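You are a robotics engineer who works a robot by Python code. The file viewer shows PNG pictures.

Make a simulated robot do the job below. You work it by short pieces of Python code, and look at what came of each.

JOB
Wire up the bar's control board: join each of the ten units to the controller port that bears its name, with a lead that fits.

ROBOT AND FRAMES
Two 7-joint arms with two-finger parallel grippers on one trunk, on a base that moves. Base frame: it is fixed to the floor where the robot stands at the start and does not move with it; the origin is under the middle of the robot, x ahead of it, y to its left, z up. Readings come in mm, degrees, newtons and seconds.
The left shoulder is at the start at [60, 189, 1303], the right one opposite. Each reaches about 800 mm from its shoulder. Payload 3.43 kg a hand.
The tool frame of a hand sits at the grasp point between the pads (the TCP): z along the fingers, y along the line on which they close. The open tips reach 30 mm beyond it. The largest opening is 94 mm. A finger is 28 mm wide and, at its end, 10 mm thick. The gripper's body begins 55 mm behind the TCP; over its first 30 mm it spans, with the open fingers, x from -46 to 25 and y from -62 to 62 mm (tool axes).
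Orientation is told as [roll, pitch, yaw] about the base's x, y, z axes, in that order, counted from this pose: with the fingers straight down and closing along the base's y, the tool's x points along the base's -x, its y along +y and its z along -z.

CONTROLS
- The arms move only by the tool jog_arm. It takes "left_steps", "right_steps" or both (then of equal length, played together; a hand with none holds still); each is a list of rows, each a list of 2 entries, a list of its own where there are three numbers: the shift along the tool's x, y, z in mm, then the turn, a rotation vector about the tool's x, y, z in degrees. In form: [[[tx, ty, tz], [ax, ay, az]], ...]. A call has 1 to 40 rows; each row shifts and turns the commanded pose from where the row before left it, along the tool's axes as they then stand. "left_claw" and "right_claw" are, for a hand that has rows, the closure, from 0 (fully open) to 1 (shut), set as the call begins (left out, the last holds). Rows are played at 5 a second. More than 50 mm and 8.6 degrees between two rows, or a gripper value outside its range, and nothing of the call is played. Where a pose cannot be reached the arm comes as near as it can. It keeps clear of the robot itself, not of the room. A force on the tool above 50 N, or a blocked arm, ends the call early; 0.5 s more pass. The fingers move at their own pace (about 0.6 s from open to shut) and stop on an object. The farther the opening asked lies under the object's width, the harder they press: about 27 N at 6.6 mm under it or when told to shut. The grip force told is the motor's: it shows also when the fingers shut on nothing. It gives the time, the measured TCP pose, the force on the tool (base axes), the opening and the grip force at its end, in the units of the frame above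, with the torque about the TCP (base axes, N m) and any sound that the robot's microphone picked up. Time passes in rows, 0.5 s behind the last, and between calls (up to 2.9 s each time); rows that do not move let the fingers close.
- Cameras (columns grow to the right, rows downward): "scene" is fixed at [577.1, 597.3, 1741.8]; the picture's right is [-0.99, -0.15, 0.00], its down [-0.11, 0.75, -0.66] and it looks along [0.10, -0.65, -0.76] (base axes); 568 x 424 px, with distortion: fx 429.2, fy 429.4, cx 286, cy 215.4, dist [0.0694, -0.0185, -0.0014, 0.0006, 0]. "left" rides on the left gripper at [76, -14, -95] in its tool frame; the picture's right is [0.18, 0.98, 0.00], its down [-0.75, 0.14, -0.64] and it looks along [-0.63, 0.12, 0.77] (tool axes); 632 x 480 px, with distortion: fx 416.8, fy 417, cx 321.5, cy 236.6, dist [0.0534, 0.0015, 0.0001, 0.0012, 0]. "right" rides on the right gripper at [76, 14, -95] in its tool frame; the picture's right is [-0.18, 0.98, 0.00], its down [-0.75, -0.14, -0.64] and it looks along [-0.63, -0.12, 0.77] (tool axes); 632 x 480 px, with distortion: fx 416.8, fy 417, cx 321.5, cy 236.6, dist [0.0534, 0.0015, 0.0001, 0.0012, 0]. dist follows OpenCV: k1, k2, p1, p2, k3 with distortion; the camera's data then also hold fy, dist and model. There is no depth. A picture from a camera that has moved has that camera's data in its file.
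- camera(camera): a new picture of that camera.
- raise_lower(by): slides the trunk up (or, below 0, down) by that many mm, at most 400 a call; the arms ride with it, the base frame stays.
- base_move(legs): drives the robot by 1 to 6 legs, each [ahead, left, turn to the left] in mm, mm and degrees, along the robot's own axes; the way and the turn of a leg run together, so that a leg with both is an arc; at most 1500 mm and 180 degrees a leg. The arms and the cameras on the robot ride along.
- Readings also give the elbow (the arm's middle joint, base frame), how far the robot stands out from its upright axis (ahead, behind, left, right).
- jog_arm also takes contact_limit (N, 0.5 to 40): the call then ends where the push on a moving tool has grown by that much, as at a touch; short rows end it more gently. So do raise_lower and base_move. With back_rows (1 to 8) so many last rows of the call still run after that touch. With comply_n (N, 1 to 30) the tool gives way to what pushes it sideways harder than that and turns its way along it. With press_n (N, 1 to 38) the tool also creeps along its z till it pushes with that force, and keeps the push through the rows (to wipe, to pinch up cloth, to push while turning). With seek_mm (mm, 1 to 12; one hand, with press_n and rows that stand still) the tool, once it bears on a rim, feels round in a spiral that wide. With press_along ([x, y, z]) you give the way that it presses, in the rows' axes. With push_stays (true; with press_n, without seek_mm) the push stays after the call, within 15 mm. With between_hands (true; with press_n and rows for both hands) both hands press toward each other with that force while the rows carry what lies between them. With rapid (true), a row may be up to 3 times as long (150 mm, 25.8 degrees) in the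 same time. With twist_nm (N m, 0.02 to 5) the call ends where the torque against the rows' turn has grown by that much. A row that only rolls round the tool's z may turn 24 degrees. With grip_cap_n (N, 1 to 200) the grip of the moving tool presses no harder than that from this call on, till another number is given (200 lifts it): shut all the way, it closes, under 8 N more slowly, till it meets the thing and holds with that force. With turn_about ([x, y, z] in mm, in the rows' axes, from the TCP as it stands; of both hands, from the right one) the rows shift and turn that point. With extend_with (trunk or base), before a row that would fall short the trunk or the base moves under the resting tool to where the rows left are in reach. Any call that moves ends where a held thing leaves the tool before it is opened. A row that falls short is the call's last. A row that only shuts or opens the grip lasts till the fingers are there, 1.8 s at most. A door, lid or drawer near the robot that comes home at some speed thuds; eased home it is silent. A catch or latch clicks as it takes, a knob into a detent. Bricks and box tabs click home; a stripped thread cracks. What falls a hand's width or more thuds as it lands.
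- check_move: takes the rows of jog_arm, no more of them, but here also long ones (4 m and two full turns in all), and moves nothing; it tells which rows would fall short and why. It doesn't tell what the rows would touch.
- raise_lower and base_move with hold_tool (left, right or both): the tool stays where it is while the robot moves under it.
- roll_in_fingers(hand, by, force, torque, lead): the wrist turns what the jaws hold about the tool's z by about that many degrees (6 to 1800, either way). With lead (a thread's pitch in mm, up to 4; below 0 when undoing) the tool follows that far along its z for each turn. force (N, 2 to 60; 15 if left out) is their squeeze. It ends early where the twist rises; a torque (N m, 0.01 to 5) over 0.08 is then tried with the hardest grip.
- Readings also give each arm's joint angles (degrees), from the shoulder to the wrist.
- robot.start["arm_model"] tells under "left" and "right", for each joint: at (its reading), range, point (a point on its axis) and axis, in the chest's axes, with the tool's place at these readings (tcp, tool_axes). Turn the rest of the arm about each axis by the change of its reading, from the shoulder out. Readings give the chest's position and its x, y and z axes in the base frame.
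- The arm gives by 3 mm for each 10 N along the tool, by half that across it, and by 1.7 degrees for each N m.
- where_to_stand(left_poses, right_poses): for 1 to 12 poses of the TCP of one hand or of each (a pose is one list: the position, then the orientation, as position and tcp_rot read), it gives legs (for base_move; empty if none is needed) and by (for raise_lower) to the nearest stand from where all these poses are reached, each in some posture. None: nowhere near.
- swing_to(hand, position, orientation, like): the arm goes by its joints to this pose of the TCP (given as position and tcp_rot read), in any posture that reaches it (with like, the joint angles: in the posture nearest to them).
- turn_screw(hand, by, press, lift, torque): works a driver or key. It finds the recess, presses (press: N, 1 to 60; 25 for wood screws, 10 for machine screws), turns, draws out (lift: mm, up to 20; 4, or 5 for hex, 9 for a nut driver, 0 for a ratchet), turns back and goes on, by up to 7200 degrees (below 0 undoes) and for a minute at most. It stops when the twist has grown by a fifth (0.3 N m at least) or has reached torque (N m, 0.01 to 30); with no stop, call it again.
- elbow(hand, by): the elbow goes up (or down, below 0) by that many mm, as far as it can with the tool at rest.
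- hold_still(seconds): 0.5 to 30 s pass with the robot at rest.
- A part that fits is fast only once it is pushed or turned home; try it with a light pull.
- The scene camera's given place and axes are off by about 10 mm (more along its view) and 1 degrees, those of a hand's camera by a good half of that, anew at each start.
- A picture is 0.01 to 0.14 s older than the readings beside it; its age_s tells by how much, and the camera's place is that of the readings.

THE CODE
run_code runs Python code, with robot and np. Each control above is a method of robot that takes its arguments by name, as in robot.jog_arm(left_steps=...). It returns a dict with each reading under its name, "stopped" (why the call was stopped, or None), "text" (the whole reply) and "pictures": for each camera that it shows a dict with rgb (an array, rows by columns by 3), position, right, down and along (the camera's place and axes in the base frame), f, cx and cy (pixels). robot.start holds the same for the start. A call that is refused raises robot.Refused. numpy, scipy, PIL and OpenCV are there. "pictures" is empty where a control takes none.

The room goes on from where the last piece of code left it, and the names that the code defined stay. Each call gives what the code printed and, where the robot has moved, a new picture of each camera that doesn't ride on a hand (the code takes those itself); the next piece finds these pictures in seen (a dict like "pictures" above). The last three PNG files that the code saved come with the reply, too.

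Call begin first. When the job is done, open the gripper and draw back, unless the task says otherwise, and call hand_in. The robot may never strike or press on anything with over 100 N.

Request:
begin()

```text
The code runs in /workdir/runs/start0.
t: 0.0
left_position: [331.3, 112.2, 1253.7]
left_tcp_rot: [0.0, 0.1, 0.0]
left_force: [-0.8, -0.3, -0.3]
left_torque: [0.01, 0.01, -0.01]
left_width: 94.1
left_grasp_force: 0.0
left_joint angles: [-15.8, 2.0, 4.3, 125.8, 0.0, 47.9, 15.8]
left_elbow: [113.3, 170.2, 1613.7]
right_position: [367.6, -190.3, 1254.7]
right_tcp_rot: [0.0, 0.0, 0.0]
right_force: [0.2, -0.3, -0.2]
right_torque: [0.01, 0.02, 0.0]
right_width: 94.0
right_grasp_force: 0.1
right_joint angles: [0.2, 4.1, 7.8, 118.6, 0.0, 49.5, -0.2]
right_elbow: [140.1, -191.1, 1609.5]
trunk travel left (down, up): [-875.0, 115.0]
robot x, y, heading: [2.2, 1.0, 0.1]
stands out: [413.0, 230.0, 269.0, 255.0]
chest position: [1.2, -0.4, 1302.0]
chest axes: [[1.0, 0.0, -0.0008], [0.0, 1.0, 0.0002], [0.0008, -0.0002, 1.0]]
at 0 s; pictures: scene
```

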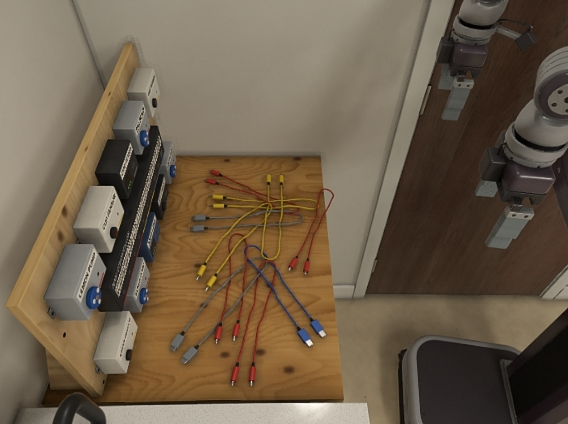

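```python
from PIL import Image
import cv2, json
print({k:(v if k not in('pictures',) else None) for k,v in robot.start.items() if k!='text'})
s=robot.start['pictures']['scene']
print({k:v for k,v in s.items() if k!='rgb'})
Image.fromarray(s['rgb']).resize((568*3,424*3),Image.LANCZOS).save('scene.png')
for c in ('left','right'):
    r=robot.camera(camera=c)
    p=r['pictures'][c]
    print({k:v for k,v in p.items() if k!='rgb'})
    Image.fromarray(p['rgb']).save(c+'.png')
print(r['text'])
```

```text
{'stopped': None, 't': 0.0, 'left_position': [331.3, 112.2, 1253.7], 'left_tcp_rot': [0.0, 0.1, 0.0], 'left_force': [-0.8, -0.3, -0.3], 'left_torque': [0.01, 0.01, -0.01], 'left_width': 94.1, 'left_grasp_force': 0.0, 'left_joint angles': [-15.8, 2.0, 4.3, 125.8, 0.0, 47.9, 15.8], 'left_elbow': [113.3, 170.2, 1613.7], 'right_position': [367.6, -190.3, 1254.7], 'right_tcp_rot': [0.0, 0.0, 0.0], 'right_force': [0.2, -0.3, -0.2], 'right_torque': [0.01, 0.02, 0.0], 'right_width': 94.0, 'right_grasp_force': 0.1, 'right_joint angles': [0.2, 4.1, 7.8, 118.6, 0.0, 49.5, -0.2], 'right_elbow': [140.1, -191.1, 1609.5], 'trunk travel left (down, up)': [-875.0, 115.0], 'robot x, y, heading': [2.2, 1.0, 0.1], 'stands out': [413.0, 230.0, 269.0, 255.0], 'chest position': [1.2, -0.4, 1302.0], 'chest axes': [[1.0, 0.0, -0.0008], [0.0, 1.0, 0.0002], [0.0008, -0.0002, 1.0]], 'pictures': None, 'arm_model': {'left': {'at': [-15.75, 1.99, 4.33, 125.8, -0.01, 47.88, 15.75], 'range': [[-129.0, 129.0], [-18.0, 155.0], [-26.0, 95.0], [2.0, 147.0], [-164.0, 164.0], [-115.0, 55.0], [-172.0, 172.0]], 'point': [[59.0, 189.0, -99.6], [58.9, 189.1, 0.4], [64.1, 187.6, 159.1], [113.9, 173.5, 313.1], [198.1, 149.8, 280.9], [329.5, 112.7, 157.6], [329.6, 112.7, 87.6]], 'axis': [[-0.0008, 0.0002, 1.0], [0.2715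, 0.9624, 0.0001], [0.2715, 0.9624, 0.0001], [0.2715, 0.9624, 0.0001], [-0.7144, 0.2015, 0.6701], [0.2716, 0.9624, 0.0001], [-0.0008, 0.0001, 1.0]], 'slides': [False, False, False, False, False, False, False], 'tcp': [329.7, 112.7, -47.4], 'tool_axes': [[-1.0, 0.0001, -0.0008], [0.0001, 1.0, -0.0001], [0.0008, -0.0001, -1.0]]}, 'right': {'at': [0.2, 4.15, 7.8, 118.61, 0.0, 49.45, -0.2], 'range': [[-129.0, 129.0], [-18.0, 155.0], [-26.0, 95.0], [2.0, 147.0], [-164.0, 164.0], [-115.0, 55.0], [-172.0, 172.0]], 'point': [[59.0, -188.6, -99.5], [58.9, -188.6, 0.5], [70.2, -188.6, 158.8], [136.9, -188.8, 307.0], [225.2, -189.1, 277.2], [365.1, -189.7, 157.8], [365.2, -189.7, 87.8]], 'axis': [[0.0008, -0.0002, -1.0], [0.0036, 1.0, -0.0002], [0.0036, 1.0, -0.0002], [0.0036, 1.0, -0.0002], [0.7604, -0.0028, -0.6494], [0.0035, 1.0, -0.0002], [0.0009, -0.0002, -1.0]], 'slides': [False, False, False, False, False, False, False], 'tcp': [365.3, -189.7, -47.2], 'tool_axes': [[-1.0, 0.0, -0.0009], [0.0, 1.0, -0.0002], [0.0009, -0.0002, -1.0]]}}}
{'position': array([ 577.1,  597.3, 1741.8]), 'right': array([-0.9887, -0.1497,  0.    ]), 'down': array([-0.113 ,  0.7468, -0.6553]), 'along': array([ 0.0981, -0.6479, -0.7553]), 'f': 429.2, 'cx': 286.0, 'cy': 215.4, 'fy': 429.4, 'dist': array([ 0.0694, -0.0185, -0.0014,  0.0006,  0.    ]), 'model': 'radial', 'age_s': 0.076}
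{'position': array([ 256.9,   97.1, 1348.2]), 'right': array([-1.833e-01,  9.830e-01, -8.000e-04]), 'down': array([0.7532, 0.1409, 0.6426]), 'along': array([ 0.6317,  0.1173, -0.7662]), 'f': 416.8, 'cx': 321.5, 'cy': 236.6, 'fy': 417.0, 'dist': array([0.0534, 0.0015, 0.0001, 0.0012, 0.    ]), 'model': 'radial', 'age_s': 0.069}
{'position': array([ 292.8, -175.8, 1348.1]), 'right': array([1.841e-01, 9.829e-01, 8.000e-04]), 'down': array([ 0.7535, -0.1416,  0.642 ]), 'along': array([ 0.6311, -0.1176, -0.7667]), 'f': 416.8, 'cx': 321.5, 'cy': 236.6, 'fy': 417.0, 'dist': array([0.0534, 0.0015, 0.0001, 0.0012, 0.    ]), 'model': 'radial', 'age_s': 0.096}
taken
at 0 s; pictures: scene.png, left.png, right.png
```

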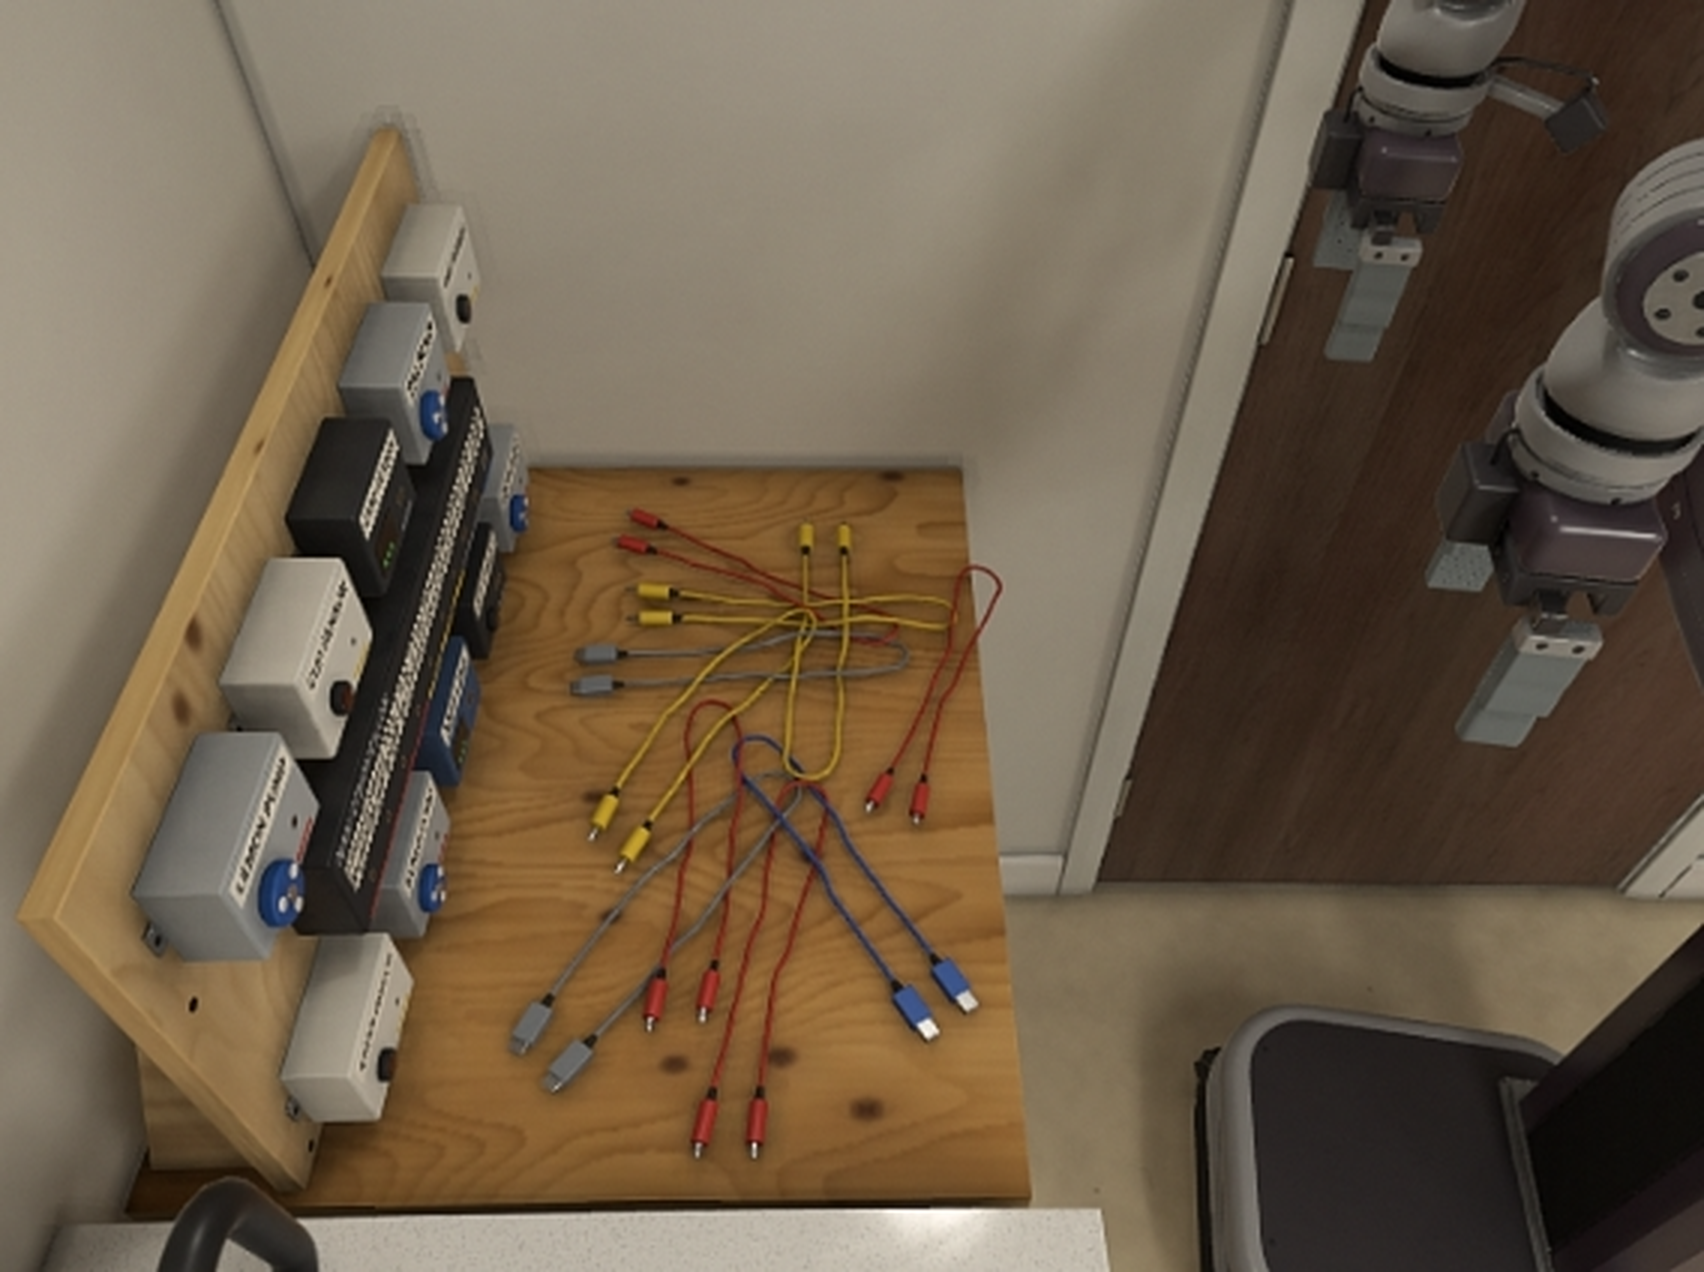

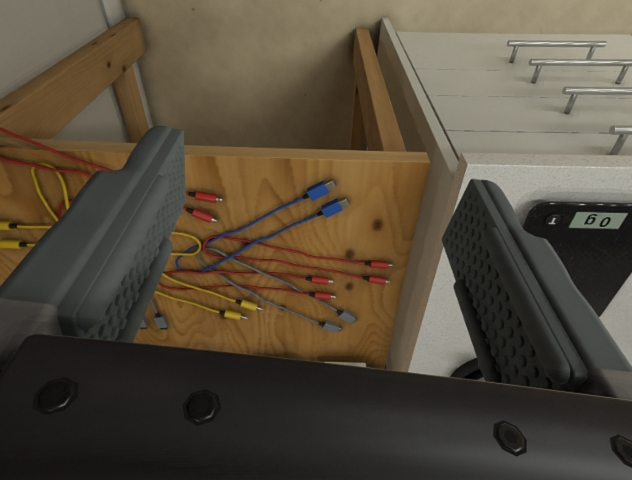

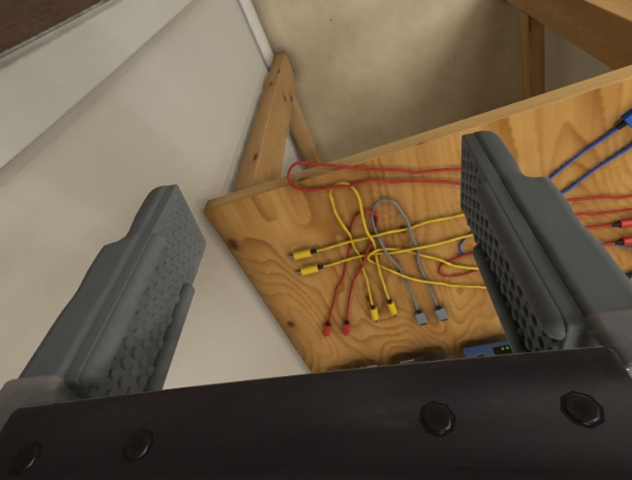

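```python
lib = r'''
import numpy as np, cv2, pickle
from PIL import Image, ImageDraw
from scipy.spatial.transform import Rotation as Rot
np.set_printoptions(precision=2, suppress=True, linewidth=150)
R0=np.diag([-1.,1,-1])
def rpy2R(r): return Rot.from_euler('xyz',r,degrees=True).as_matrix()@R0
def R2rpy(R): return Rot.from_matrix(R@R0.T).as_euler('xyz',degrees=True)
def Kof(p): return np.array([[p['f'],0,p['cx']],[0,p.get('fy',p['f']),p['cy']],[0,0,1.]])
def camR(p):
    M=np.array([p['right'],p['down'],p['along']],float).T
    u,s,vt=np.linalg.svd(M); return u@vt
def ray(p,uv):
    n=cv2.undistortPoints(np.array([[uv]],float),Kof(p),np.array(p['dist'],float))[0,0]
    d=camR(p)@np.array([n[0],n[1],1.]); return np.array(p['position'],float),d/np.linalg.norm(d)
def proj(p,X):
    X=np.atleast_2d(np.array(X,float))
    Xc=(X-np.array(p['position']))@camR(p)
    uv,_=cv2.projectPoints(Xc,np.zeros(3),np.zeros(3),Kof(p),np.array(p['dist'],float))
    return uv[:,0,:].squeeze()
def tri(obs):
    A=np.zeros((3,3));b=np.zeros(3)
    for p,uv in obs:
        o,d=ray(p,uv);M=np.eye(3)-np.outer(d,d);A+=M;b+=M@o
    X=np.linalg.solve(A,b)
    return X,[np.round(proj(p,X)-np.array(uv),1) for p,uv in obs]
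def onplane(p,uv,ax,val):
    o,d=ray(p,uv); return o+d*(val-o[ax])/d[ax]
def onplane_n(p,uv,P,n):
    o,d=ray(p,uv); return o+d*((np.array(P)-o)@n)/(d@n)
'''
open('lib.py','w').write(lib); exec(lib)
S0=robot.start['pictures']['scene']
L0=robot.camera(camera='left')['pictures']['left'];Rr0=robot.camera(camera='right')['pictures']['right']
print(tri([(S0,(305,337)),(L0,(335,207))]))
print(tri([(S0,(317,326)),(L0,(319,190))]))
print(tri([(S0,(235,374)),(L0,(378,281))]))
print(tri([(S0,(320.5,156)),(Rr0,(206,203))]))
print(tri([(S0,(198,228)),(Rr0,(440,315))]))
print(tri([(S0,(281.5,179)),(Rr0,(303,253))]))
```

```text
(array([598.97, 180.98, 861.87]), [array([-0.2, -0.4]), array([ 0.5, -0.4])])
(array([575.18, 152.5 , 862.24]), [array([0., 0.]), array([-0.,  0.])])
(array([730.91, 281.67, 864.86]), [array([-0.4, -0.8]), array([ 0.8, -0.6])])
(array([ 617.19, -412.2 ,  852.05]), [array([1.6, 2.6]), array([-2.6,  5.9])])
(array([912.67, -76.44, 863.27]), [array([0.3, 0.5]), array([-0.4,  0.8])])
(array([ 722.27, -287.04,  865.17]), [array([0.7, 1.2]), array([-1. ,  2.3])])
at 0 s; pictures: none, as the robot has not moved
```

```python
for n,uv in dict(fr=(320.5,156),fl=(343,399),bl=(43,404),boardfoot=(102,396),cnt=(367,404),cnt2=(20,408)).items():
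    print(n,onplane(S0,uv,2,857))
def ortho(p,z,x0,x1,y0,y1,s=2):
    # top view, x up, y left
    xs=np.arange(x1,x0,-1/s);ys=np.arange(y1,y0,-1/s)
    Y,X=np.meshgrid(ys,xs)
    P=np.stack([X,Y,np.full_like(X,z)],-1).reshape(-1,3)
    uv=proj(p,P).reshape(X.shape+(2,)).astype(np.float32)
    im=cv2.remap(p['rgb'],uv[...,0],uv[...,1],cv2.INTER_CUBIC)
    I=Image.fromarray(im);d=ImageDraw.Draw(I)
    for x in range(int(np.ceil(x0/50)*50),int(x1),50):
        d.line([(0,(x1-x)*s),(12,(x1-x)*s)],fill=(0,255,0));d.text((14,(x1-x)*s-5),str(x),fill=(0,255,0))
    for y in range(int(np.ceil(y0/50)*50),int(y1),50):
        d.line([((y1-y)*s,0),((y1-y)*s,12)],fill=(0,255,0));d.text(((y1-y)*s-8,14),str(y),fill=(0,255,0))
    return I
ortho(S0,862,450,1150,-500,450,1.6).save('o.png')
```

```text
fr [ 622.9  -418.02  857.  ]
fl [509.1  295.82 857.  ]
bl [1085.13  387.43  857.  ]
boardfoot [980.02 358.57 857.  ]
cnt [462.29 297.76 857.  ]
cnt2 [1124.18  399.82  857.  ]
at 0 s; pictures: o.png
```

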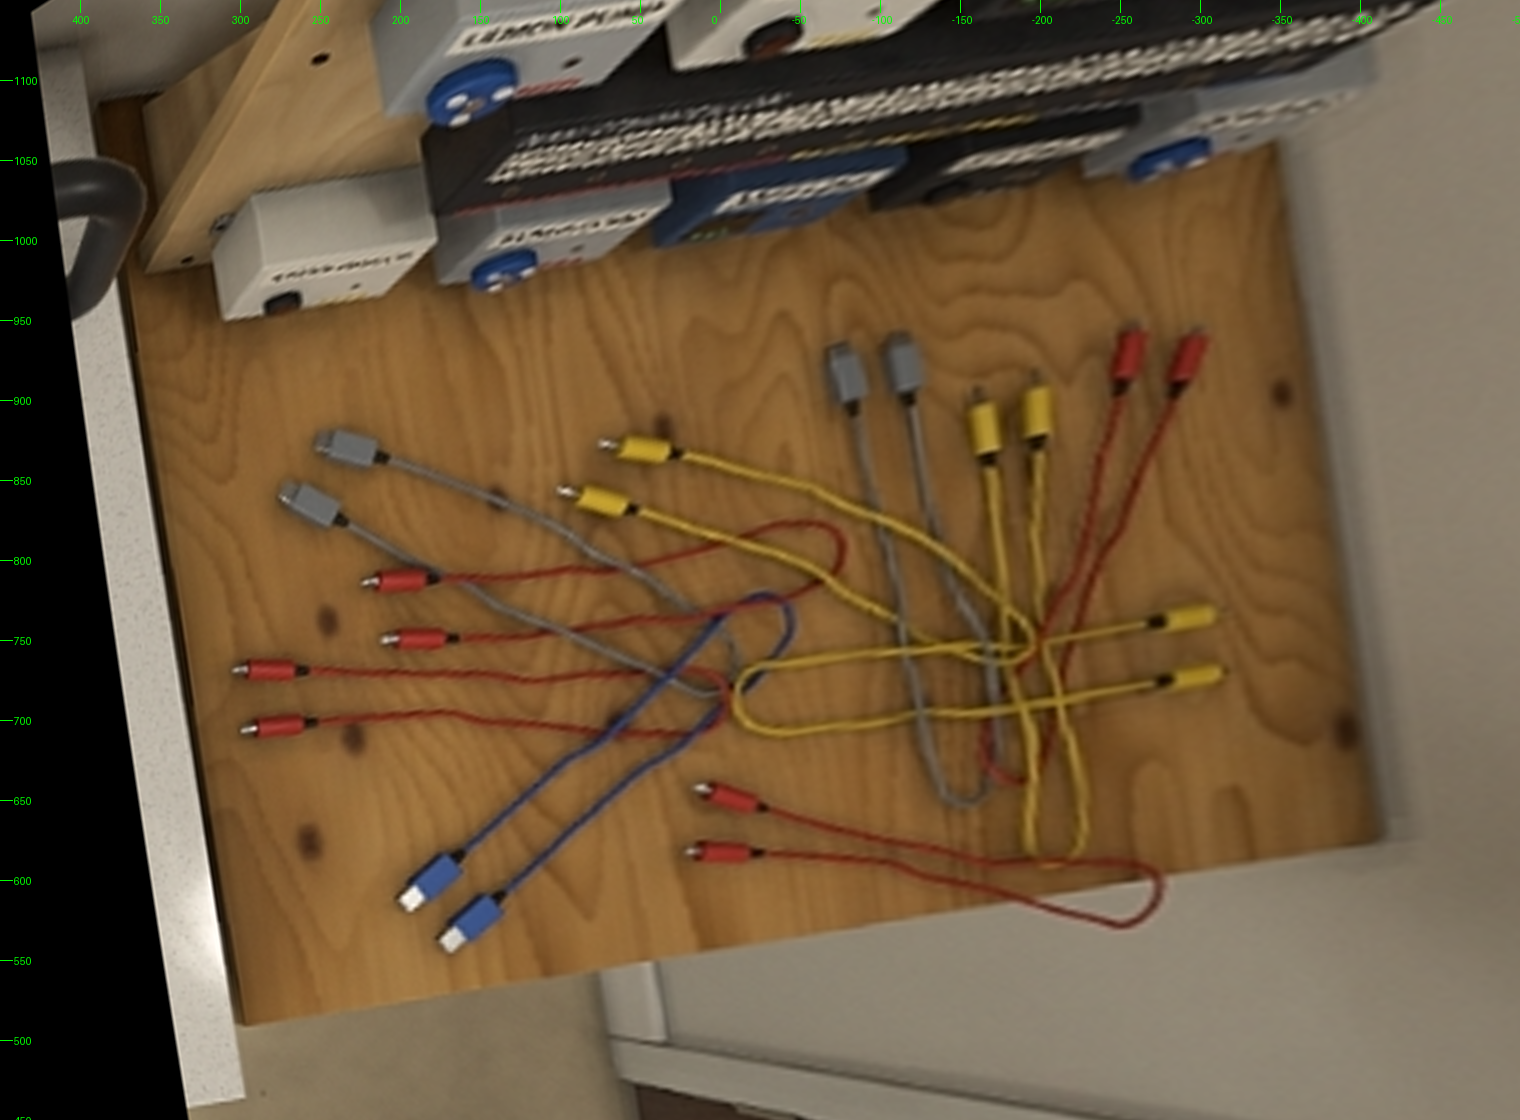

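```python
lib2 = r'''
ST={}
def upd(r):
    for k,v in r.items():
        if k not in('pictures','text'): ST[k]=v
    return r
YAW=9.0
def TR(): return Rot.from_euler('z',YAW,degrees=True).as_matrix()
def t2b(p): return TR()@np.array(p,float)
def b2t(p): return TR().T@np.array(p,float)
def pose(h): return np.array(ST[h+'_position'],float),rpy2R(ST[h+'_tcp_rot'])
def Rt(pitch=0,yaw=0,roll=0):
    # tool orientation in base frame: pitch>0 points fingers forward; yaw relative to table frame; roll about table forward axis (before yaw)
    return TR()@Rot.from_euler('z',yaw,degrees=True).as_matrix()@Rot.from_euler('x',roll,degrees=True).as_matrix()@Rot.from_euler('y',-pitch,degrees=True).as_matrix()@R0
def rows_between(p0,Ra,p1,Rb,step=40,ang=7,n=None):
    rv=Rot.from_matrix(Ra.T@Rb).as_rotvec()
    if n is None: n=int(max(1,np.ceil(np.linalg.norm(p1-p0)/step),np.ceil(np.degrees(np.linalg.norm(rv))/ang)))
    rows=[];Rc=Ra.copy();d=(p1-p0)/n;dR=Rot.from_rotvec(rv/n).as_matrix()
    for i in range(n):
        rows.append([(Rc.T@d).tolist(),np.degrees(rv/n).tolist()]);Rc=Rc@dR
    return rows
Z=[[0,0,0],[0,0,0]]
def jog(h,rows,claw=None,**kw):
    a={h+'_steps':rows}
    if claw is not None: a[h+'_claw']=claw
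    r=upd(robot.jog_arm(**a,**kw))
    if r['stopped']: print('STOPPED:',r['stopped'])
    return r
def show(h):
    p,R=pose(h)
    print(h,'T',b2t(p),'rpyT',R2rpy(TR().T@R),'F',b2t(ST[h+'_force']),'w',ST[h+'_width'],'g',ST[h+'_grasp_force'],'j',ST[h+'_joint angles'],'t',ST['t'])
def chk(h,pT,R):
    p0,Ra=pose(h)
    r=robot.check_move(**{h+'_steps':rows_between(p0,Ra,t2b(pT),R)[:40]})
    return r['text']
def move(h,pT=None,R=None,step=40,ang=7,claw=None,**kw):
    p0,Ra=pose(h)
    p1=p0 if pT is None else t2b(pT)
    if R is None: R=Ra
    rows=rows_between(p0,Ra,p1,R,step,ang)
    for i in range(0,len(rows),40):
        r=jog(h,rows[i:i+40],claw,**kw)
        if r['stopped']: break
    p,Rm=pose(h)
    e=np.linalg.norm(p-p1);ea=np.degrees(Rot.from_matrix(Rm.T@R).magnitude())
    if e>3 or ea>1.5: print('  off by',b2t(p-p1),round(ea,1),'|',r['text'][:300].replace('\n',' '))
    return r
PICS=[]
def cam(h,save=None,scale=2,flip=True):
    p=dict(robot.camera(camera=h)['pictures'][h])
    if h!='scene':
        p['tcp'],p['R']=pose(h)
    p['name']=h;p['id']=len(PICS);PICS.append(p)
    if save: sv(p,save,scale,flip)
    return p
def sv(p,name,scale=2,flip=True):
    I=Image.fromarray(p['rgb']);I=I.resize((int(I.width*scale),int(I.height*scale)),Image.LANCZOS)
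    if flip and p.get('name')!='scene': I=I.rotate(180)
    I.save(name)
'''
open('lib2.py','w').write(lib2); exec(lib2)
upd(robot.start)
r=upd(robot.base_move(legs=[[0,0,9],[100,-149,0]]));print(r['text'])
show('left');show('right')
```

```text
t: 2.6
left_position: [432.7, 30.9, 1253.0]
left_tcp_rot: [0.2, 0.2, 8.9]
left_force: [0.1, 0.1, -0.2]
left_torque: [-0.04, 0.0, 0.02]
left_width: 94.1
left_grasp_force: 0.1
left_joint angles: [-15.7, 2.1, 4.3, 125.7, 0.0, 48.0, 15.7]
left_elbow: [209.8, 58.0, 1615.8]
right_position: [515.5, -262.6, 1253.5]
right_tcp_rot: [0.0, 0.1, 9.0]
right_force: [-0.3, -0.4, -0.2]
right_torque: [-0.01, 0.01, 0.01]
right_width: 94.0
right_grasp_force: 0.2
right_joint angles: [0.3, 4.2, 7.8, 118.5, 0.0, 49.6, -0.3]
right_elbow: [286.9, -298.6, 1610.1]
trunk travel left (down, up): [-875.0, 115.0]
robot x, y, heading: [120.6, -130.7, 9.2]
stands out: [415.0, 249.0, 268.0, 256.0]
chest position: [123.2, -131.7, 1302.0]
chest axes: [[0.9878, 0.1558, -0.0018], [-0.1558, 0.9878, 0.0015], [0.002, -0.0012, 1.0]]
left T [ 432.21  -37.17 1253.  ] rpyT [ 0.2  0.2 -0.1] F [ 0.11  0.08 -0.2 ] w 94.1 g 0.1 j [-15.7, 2.1, 4.3, 125.7, 0.0, 48.0, 15.7] t 2.6
right T [ 468.07 -340.01 1253.5 ] rpyT [ 0.   0.1 -0. ] F [-0.36 -0.35 -0.2 ] w 94.0 g 0.2 j [0.3, 4.2, 7.8, 118.5, 0.0, 49.6, -0.3] t 2.6
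at 3 s; pictures: scene
```

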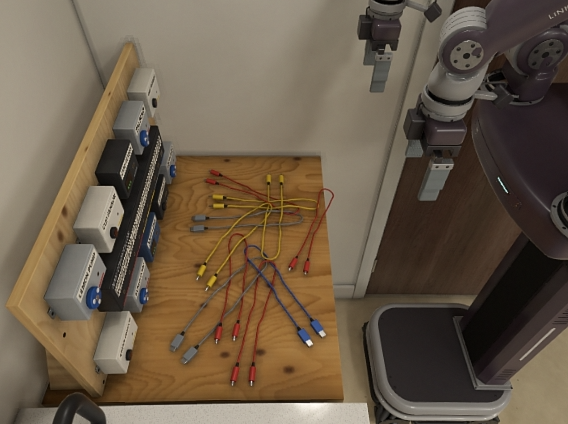

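```python
print(chk('left',[680,-20,1130],Rt(40)))
print(chk('right',[680,-280,1130],Rt(40)))
move('left',[680,-20,1130],Rt(40));show('left')
move('right',[680,-280,1130],Rt(40));show('right')
a=cam('left','l.png');b=cam('right','r.png')
```

```text
every row is in reach
every row is in reach
  off by [-1.71 -0.86  3.9 ] 0.3 | t: 5.2 left_position: [673.2, 85.5, 1133.9] left_tcp_rot: [-0.1, -40.2, 9.2] left_force: [-0.6, 0.0, 0.1] left_torque: [0.01, 0.01, -0.02] left_width: 94.1 left_grasp_force: 0.0 left_joint angles: [-9.2, 7.0, 68.5, 61.8, -64.5, 6.5, 71.5] left_elbow: [331.0, 62.0, 1465.6] right_position: [514.2, -26
left T [ 678.29  -20.86 1133.9 ] rpyT [ -0.1 -40.2   0.2] F [-0.59  0.09  0.1 ] w 94.1 g 0.0 j [-9.2, 7.0, 68.5, 61.8, -64.5, 6.5, 71.5] t 5.2
right T [ 680.1  -278.52 1131.9 ] rpyT [  0.  -39.8  -0.1] F [-0.21 -0.07 -0.4 ] w 94.0 g 0.0 j [-8.5, 6.4, 71.3, 58.8, -54.6, 6.7, 61.0] t 7.7
at 8 s; pictures: scene, l.png, r.png
```

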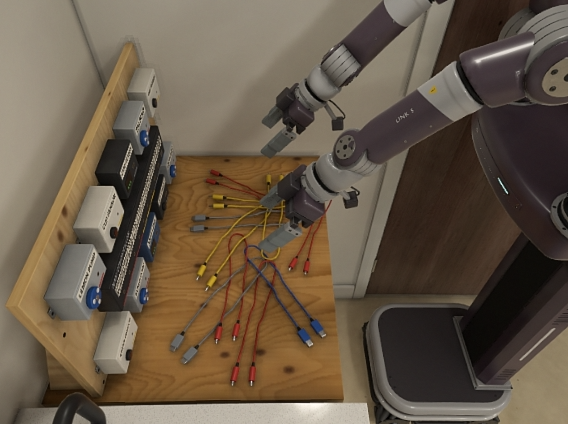

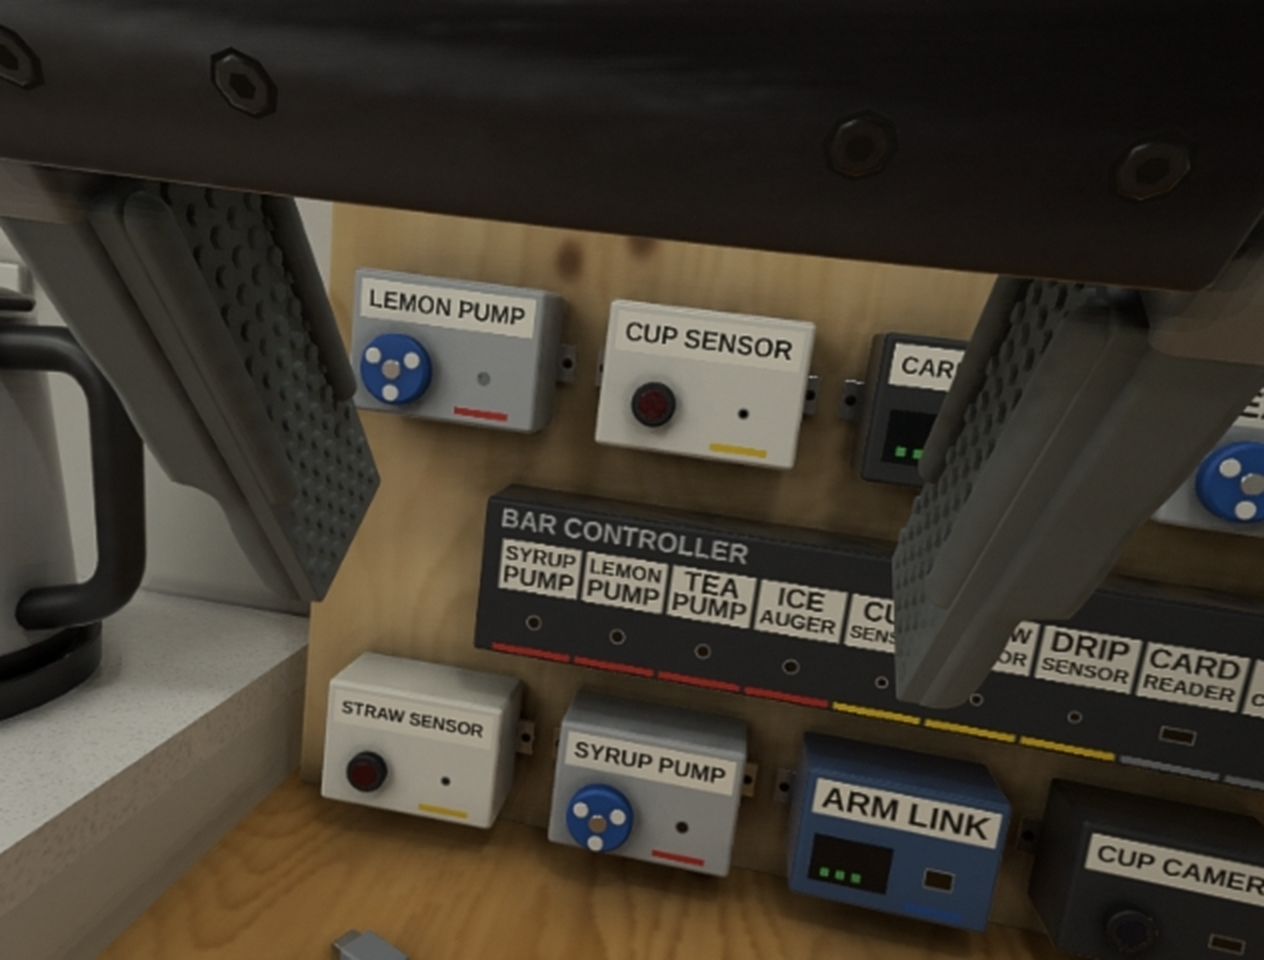

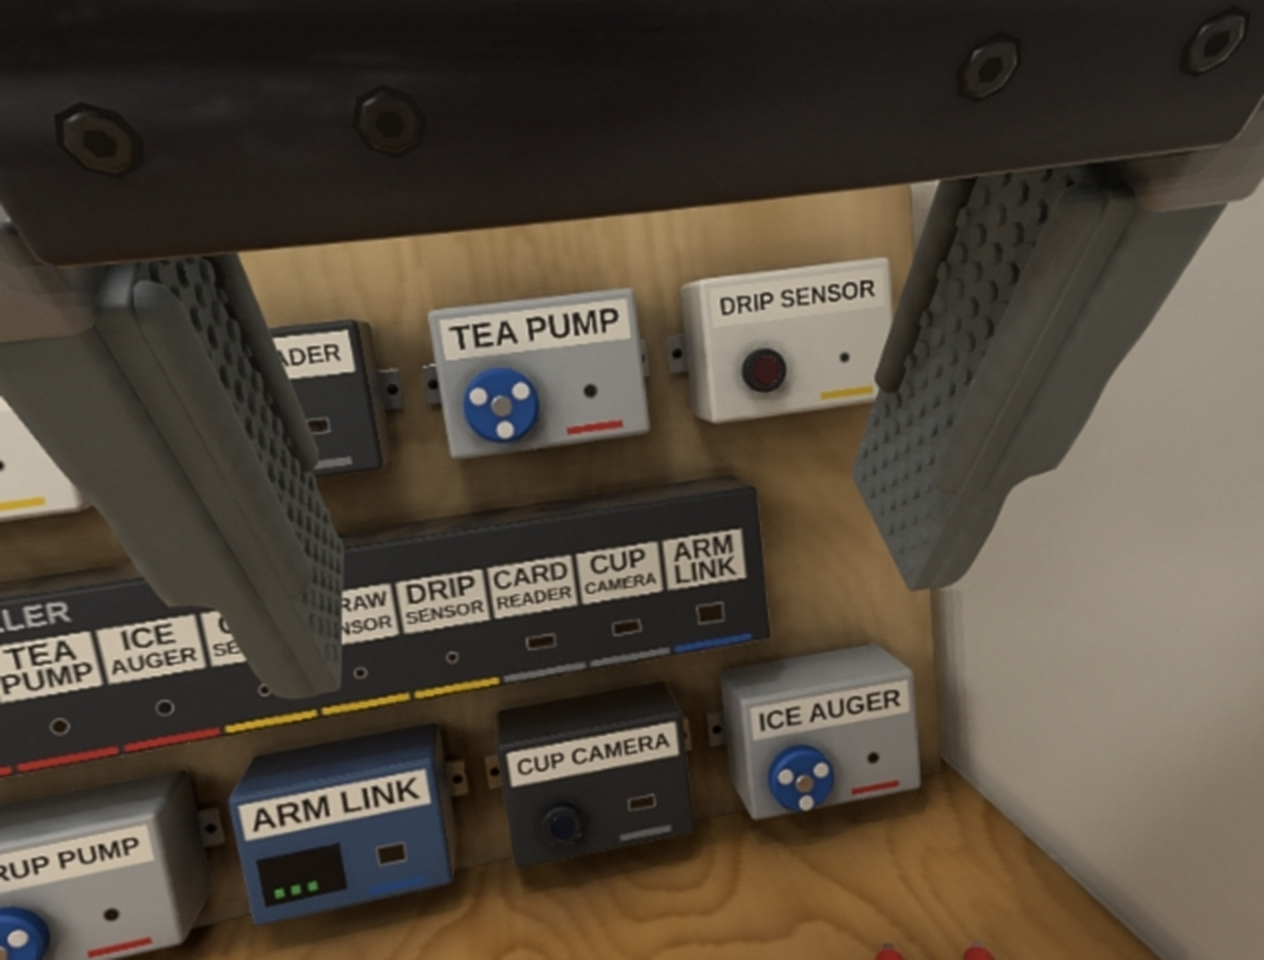

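```python
def unf(x,y,s=2): return (631-((x+.5)/s-.5),479-((y+.5)/s-.5))
for n,l,r_ in [('c3',(702,651),(59,726)),('c4',(790,666),(165,707)),('c6',(977,699),(360,672)),('c7',(1075,716),(452,656)),('c8',(1177,736),(540,641)),('syr',(682,827),(111,913)),('arm',(938,880),(391,853)),('cam',(1227,943),(641,802)),('teaknob',(1252,483),(502,405))]:
    X,e=tri([(a,unf(*l)),(b,unf(*r_))]);print(n,b2t(X),e)
lib3=r'''
AM=robot.start['arm_model']
def fk(h,q,full=False):
    m=AM[h];R=np.eye(3);t=np.zeros(3);pts=[];axs=[]
    for i in range(7):
        p=np.array(m['point'][i]);ax=np.array(m['axis'][i]);ax=ax/np.linalg.norm(ax)
        pts.append(R@p+t);axs.append(R@ax)
        Ri=Rot.from_rotvec(ax*np.radians(q[i]-m['at'][i])).as_matrix()
        t=t+R@(p-Ri@p);R=R@Ri
    P=R@np.array(m['tcp'])+t;Rr=R@np.array(m['tool_axes']).T
    return (P,Rr,np.array(pts),np.array(axs)) if full else (P,Rr)
def chest(): return np.array(ST['chest position']),np.array(ST['chest axes']).T
def ik(h,pT,R,q0,cpos=None,it=60):
    c,C=chest()
    if cpos is not None: c=t2b(cpos)
    P=C.T@(t2b(pT)-c);Rd=C.T@R;q=np.array(q0,float);rg=np.array(AM[h]['range'])
    for k in range(it):
        p,Rr,pts,axs=fk(h,q,True)
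        e=np.r_[(P-p)/300,Rot.from_matrix(Rd@Rr.T).as_rotvec()]
        if np.linalg.norm(e)<1e-3: break
        J=np.vstack([np.cross(axs,p-pts).T/300,axs.T])
        free=np.ones(7)
        for _ in range(3):
            Jf=J*free
            dq=np.degrees(Jf.T@np.linalg.solve(Jf@Jf.T+1e-3*np.eye(6),e))
            hit=((q<=rg[:,0]+2.01)&(dq<0))|((q>=rg[:,1]-2.01)&(dq>0))
            if not hit.any(): break
            free[hit]=0
        dq*=min(1,15/max(abs(dq).max(),1e-9))
        q=np.clip(q+dq,rg[:,0]+2,rg[:,1]-2)
    return q,np.linalg.norm(e)
'''
open('lib3.py','w').write(lib3); exec(lib3)
for h in('left','right'):
    c,C=chest();P,R=fk(h,ST[h+'_joint angles']);print(C@P+c,ST[h+'_position'],R2rpy(C@R),ST[h+'_tcp_rot'])
print(b2t(chest()[0]))
for cu in (250,320):
  for cz in (1300,1150,1000,900):
    for pt in ([950,-150,900],[950,-150,1030],[950,-150,1170]):
        q,e=ik('right',pt,Rt(35),[0,20,50,60,0,20,0],[cu,-149,cz]);print(cu,cz,pt,q.round(),round(e,3))
```

```text
c3 [ 967.45  -40.24 1001.77] [array([ 0.1, -0.6]), array([0. , 0.6])]
c4 [ 968.88  -84.86 1001.37] [array([ 0.1, -0.5]), array([0. , 0.5])]
c6 [ 967.85 -174.63 1002.05] [array([ 0. , -0.1]), array([0. , 0.1])]
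c7 [ 968.53 -219.28 1002.02] [array([ 0. , -0.1]), array([0. , 0.1])]
c8 [ 968.52 -263.58 1001.72] [array([-0. ,  0.4]), array([-0. , -0.3])]
syr [967.94 -43.11 903.92] [array([ 0.1, -0.6]), array([-0. ,  0.7])]
arm [ 969.71 -173.91  903.02] [array([ 0. , -0.3]), array([0. , 0.3])]
cam [ 968.76 -304.85  904.08] [array([-0., -0.]), array([0., 0.])]
teaknob [ 958.68 -261.57 1123.97] [array([ 0., -0.]), array([0., 0.])]
[ 672.52   86.47 1133.37] [674.3, 84.0, 1131.8] [ -0.16 -40.19   9.21] [-0.2, -40.2, 9.2]
[ 714.19 -168.25 1129.8 ] [715.3, -168.7, 1131.9] [  0.01 -39.87   8.91] [0.0, -39.8, 8.9]
[ 101.59 -146.8  1301.7 ]
250 1300 [950, -150, 900] [-20. 102.  -5.  30. -28.  21.  43.] 0.04
250 1300 [950, -150, 1030] [-20.  71.  27.  21. -23.  30.  37.] 0.0
250 1300 [950, -150, 1170] [-20.  53.  27.  29. -18.  39.  30.] 0.0
250 1150 [950, -150, 900] [-20.  67.  28.  23. -22.  30.  36.] 0.001
250 1150 [950, -150, 1030] [-20.  52.  26.  29. -17.  40.  30.] 0.0
250 1150 [950, -150, 1170] [-20.  63. -19.  50. -14.  53.  25.] 0.029
250 1000 [950, -150, 900] [-20.  51.  25.  29. -17.  43.  29.] 0.0
250 1000 [950, -150, 1030] [-20.  61. -18.  50. -14.  53.  24.] 0.041
250 1000 [950, -150, 1170] [-19.  48. -19.  57. -13.  53.  22.] 0.238
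250 900 [950, -150, 900] [-20.  62. -12.  45. -14.  53.  25.] 0.004
250 900 [950, -150, 1030] [-19.  51. -20.  57. -13.  53.  23.] 0.177
250 900 [950, -150, 1170] [-19.  40. -14.  53. -12.  53.  20.] 0.394
320 1300 [950, -150, 900] [-22.  76.  49.   7. -40.  20.  57.] 0.0
320 1300 [950, -150, 1030] [-23.  45.  56.  29. -38.  21.  54.] 0.0
320 1300 [950, -150, 1170] [-23.  29.  46.  45. -27.  29.  42.] 0.0
320 1150 [950, -150, 900] [-23.  42.  55.  32. -36.  22.  53.] 0.001
320 1150 [950, -150, 1030] [-23.  29.  45.  46. -26.  30.  41.] 0.0
320 1150 [950, -150, 1170] [-23.  25.  31.  44. -17.  48.  30.] 0.001
320 1000 [950, -150, 900] [-23.  27.  43.  46. -24.  32.  40.] 0.0
320 1000 [950, -150, 1030] [-23.  25.  30.  43. -17.  49.  30.] 0.001
320 1000 [950, -150, 1170] [-22.  39. -20.  71. -15.  53.  26.] 0.15
320 900 [950, -150, 900] [-23.  25.  34.  45. -18.  45.  32.] 0.001
320 900 [950, -150, 1030] [-22.  42. -20.  70. -15.  53.  27.] 0.083
320 900 [950, -150, 1170] [-21.  34. -22.  71. -14.  53.  24.] 0.324
at 8 s; pictures: none, as the robot has not moved
```

```python
r=upd(robot.raise_lower(by=-130,hold_tool='both'));print(r['stopped']);show('left');show('right')
move('left',[640,-20,1150],Rt(30));move('right',[640,-280,1150],Rt(30))
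r=upd(robot.base_move(legs=[[170,0,0]]));print(r['text']);show('left');show('right');print(b2t(chest()[0]))
a=cam('left','l.png');b=cam('right','r.png')
```

```text
None
left T [ 678.11  -21.34 1134.6 ] rpyT [ -0.2 -40.2   0.2] F [0.44 0.23 0.9 ] w 94.1 g 0.0 j [-9.1, 6.8, 68.3, 62.1, -64.4, 6.5, 71.4] t 9.6
right T [ 679.29 -279.2  1131.3 ] rpyT [  0.  -39.8  -0.1] F [ 0.66 -0.31 -0.4 ] w 94.0 g 0.0 j [-8.5, 6.4, 71.1, 59.0, -54.5, 6.7, 60.9] t 9.6
t: 13.6
left_position: [807.8, 105.2, 1151.6]
left_tcp_rot: [-0.1, -30.1, 8.9]
left_force: [0.8, -0.6, 0.0]
left_torque: [-0.01, 0.01, -0.03]
left_width: 94.1
left_grasp_force: 0.1
left_joint angles: [-9.2, 22.4, 24.0, 99.1, -44.8, 6.5, 52.7]
left_elbow: [522.7, 91.7, 1534.4]
right_position: [846.1, -151.0, 1149.6]
right_tcp_rot: [0.2, -30.2, 8.6]
right_force: [0.4, 0.1, 0.7]
right_torque: [-0.02, 0.02, 0.01]
right_width: 94.0
right_grasp_force: 0.0
right_joint angles: [-8.6, 17.2, 34.2, 92.7, -35.8, 7.3, 43.1]
right_elbow: [564.0, -222.6, 1524.6]
trunk travel left (down, up): [-875.0, 115.0]
robot x, y, heading: [292.3, -105.8, 8.6]
stands out: [569.0, 241.0, 264.0, 263.0]
chest position: [294.2, -102.8, 1302.3]
chest axes: [[0.9884, 0.1518, -0.0019], [-0.1518, 0.9884, 0.0], [0.0019, 0.0003, 1.0]]
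left T [ 814.31  -22.46 1151.6 ] rpyT [ -0.1 -30.1  -0.1] F [ 0.7  -0.72  0.  ] w 94.1 g 0.1 j [-9.2, 22.4, 24.0, 99.1, -44.8, 6.5, 52.7] t 13.6
right T [ 812.06 -281.5  1149.6 ] rpyT [  0.2 -30.2  -0.4] F [0.41 0.04 0.7 ] w 94.0 g 0.0 j [-8.6, 17.2, 34.2, 92.7, -35.8, 7.3, 43.1] t 13.6
[ 274.5  -147.56 1302.3 ]
at 14 s; pictures: scene, l.png, r.png
```

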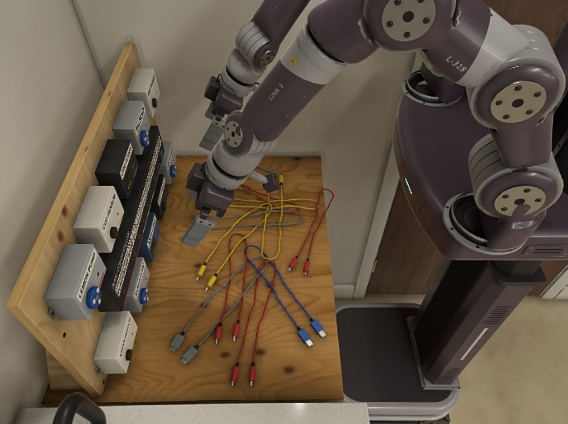

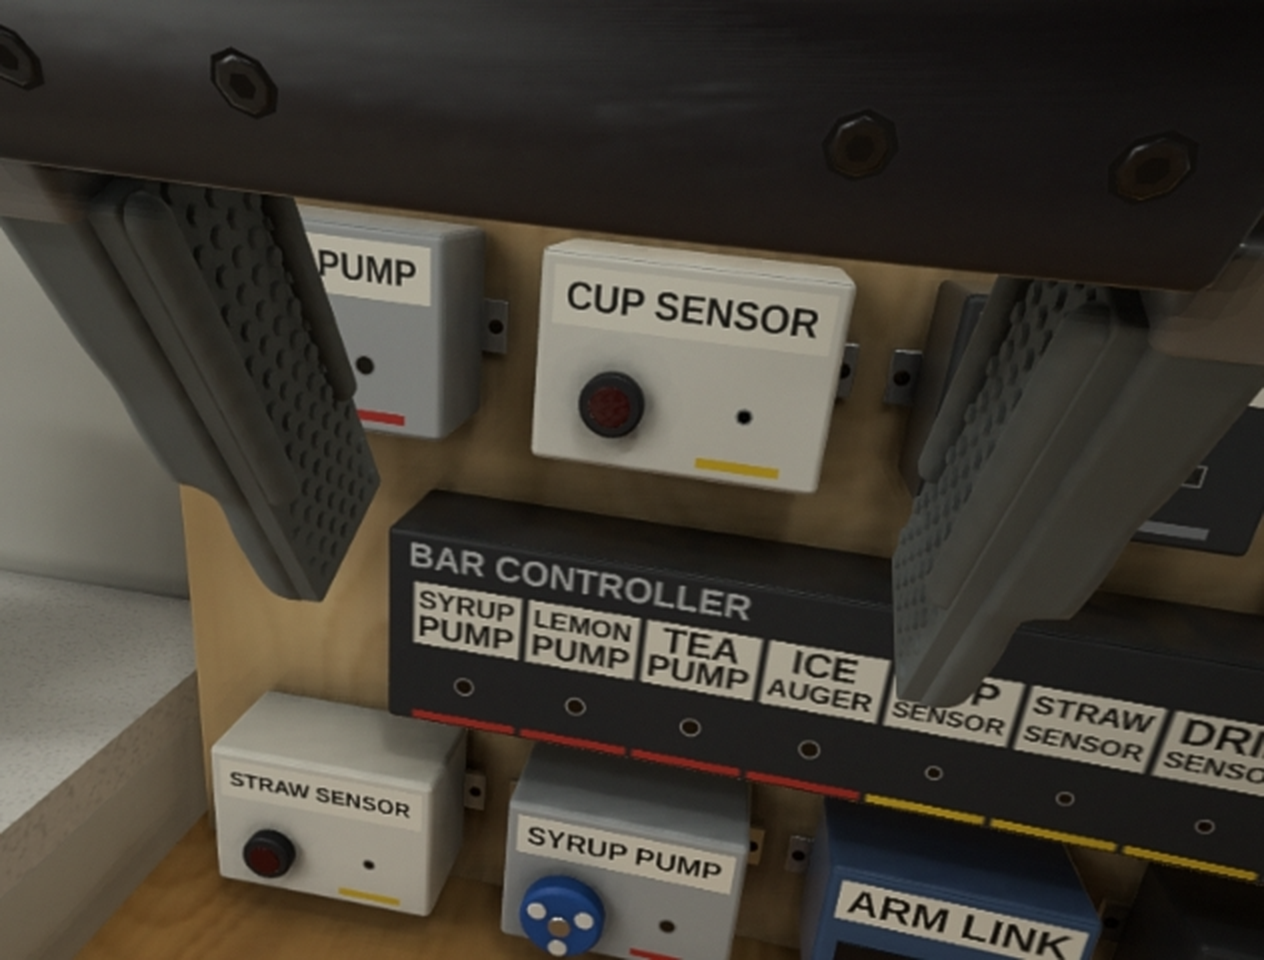

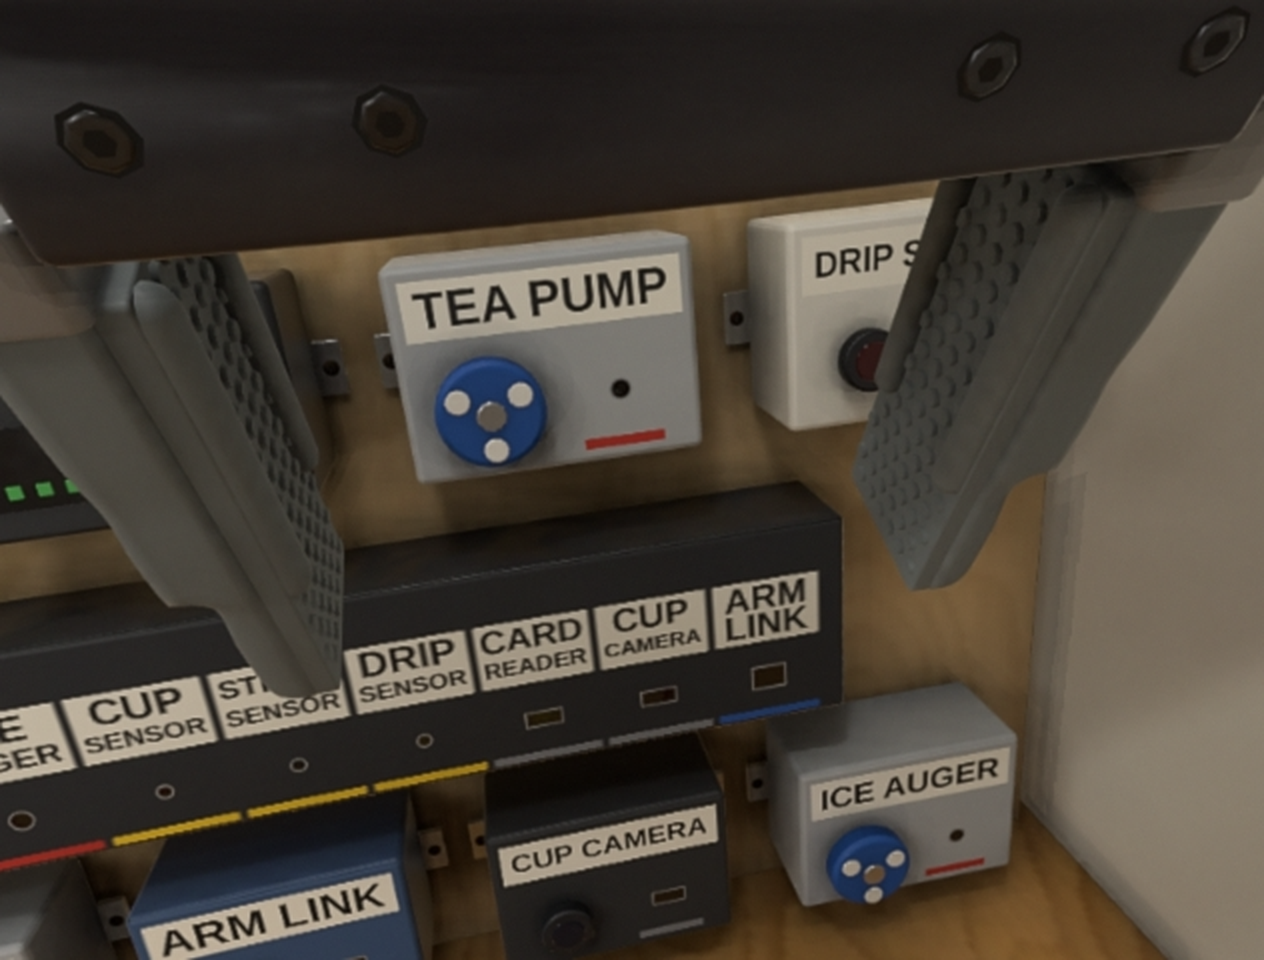

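```python
r=upd(robot.raise_lower(by=-130));print(r['text']);show('left');show('right')
a=cam('left','l.png');b=cam('right','r.png')
```

```text
t: 15.7
left_position: [807.7, 106.0, 1022.6]
left_tcp_rot: [-0.2, -30.1, 8.9]
left_force: [0.1, 0.1, 0.8]
left_torque: [-0.03, 0.0, -0.05]
left_width: 94.1
left_grasp_force: 0.0
left_joint angles: [-9.1, 21.1, 27.3, 96.8, -42.6, 6.7, 50.5]
left_elbow: [520.0, 90.1, 1400.1]
right_position: [846.5, -151.6, 1019.8]
right_tcp_rot: [0.1, -30.2, 8.6]
right_force: [0.5, 0.5, -0.8]
right_torque: [0.0, 0.02, 0.04]
right_width: 94.0
right_grasp_force: 0.0
right_joint angles: [-8.6, 16.8, 35.8, 91.4, -35.0, 7.5, 42.4]
right_elbow: [563.5, -224.6, 1397.2]
trunk travel left (down, up): [-745.0, 245.0]
robot x, y, heading: [292.2, -105.8, 8.6]
stands out: [569.0, 241.0, 264.0, 263.0]
chest position: [292.5, -101.5, 1174.5]
chest axes: [[0.9884, 0.1518, -0.0016], [-0.1518, 0.9884, 0.0], [0.0016, 0.0003, 1.0]]
left T [ 814.34  -21.66 1022.6 ] rpyT [ -0.2 -30.1  -0.1] F [0.11 0.08 0.8 ] w 94.1 g 0.0 j [-9.1, 21.1, 27.3, 96.8, -42.6, 6.7, 50.5] t 15.7
right T [ 812.36 -282.16 1019.8 ] rpyT [  0.1 -30.2  -0.4] F [ 0.57  0.42 -0.8 ] w 94.0 g 0.0 j [-8.6, 16.8, 35.8, 91.4, -35.0, 7.5, 42.4] t 15.7
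at 16 s; pictures: scene, l.png, r.png
```

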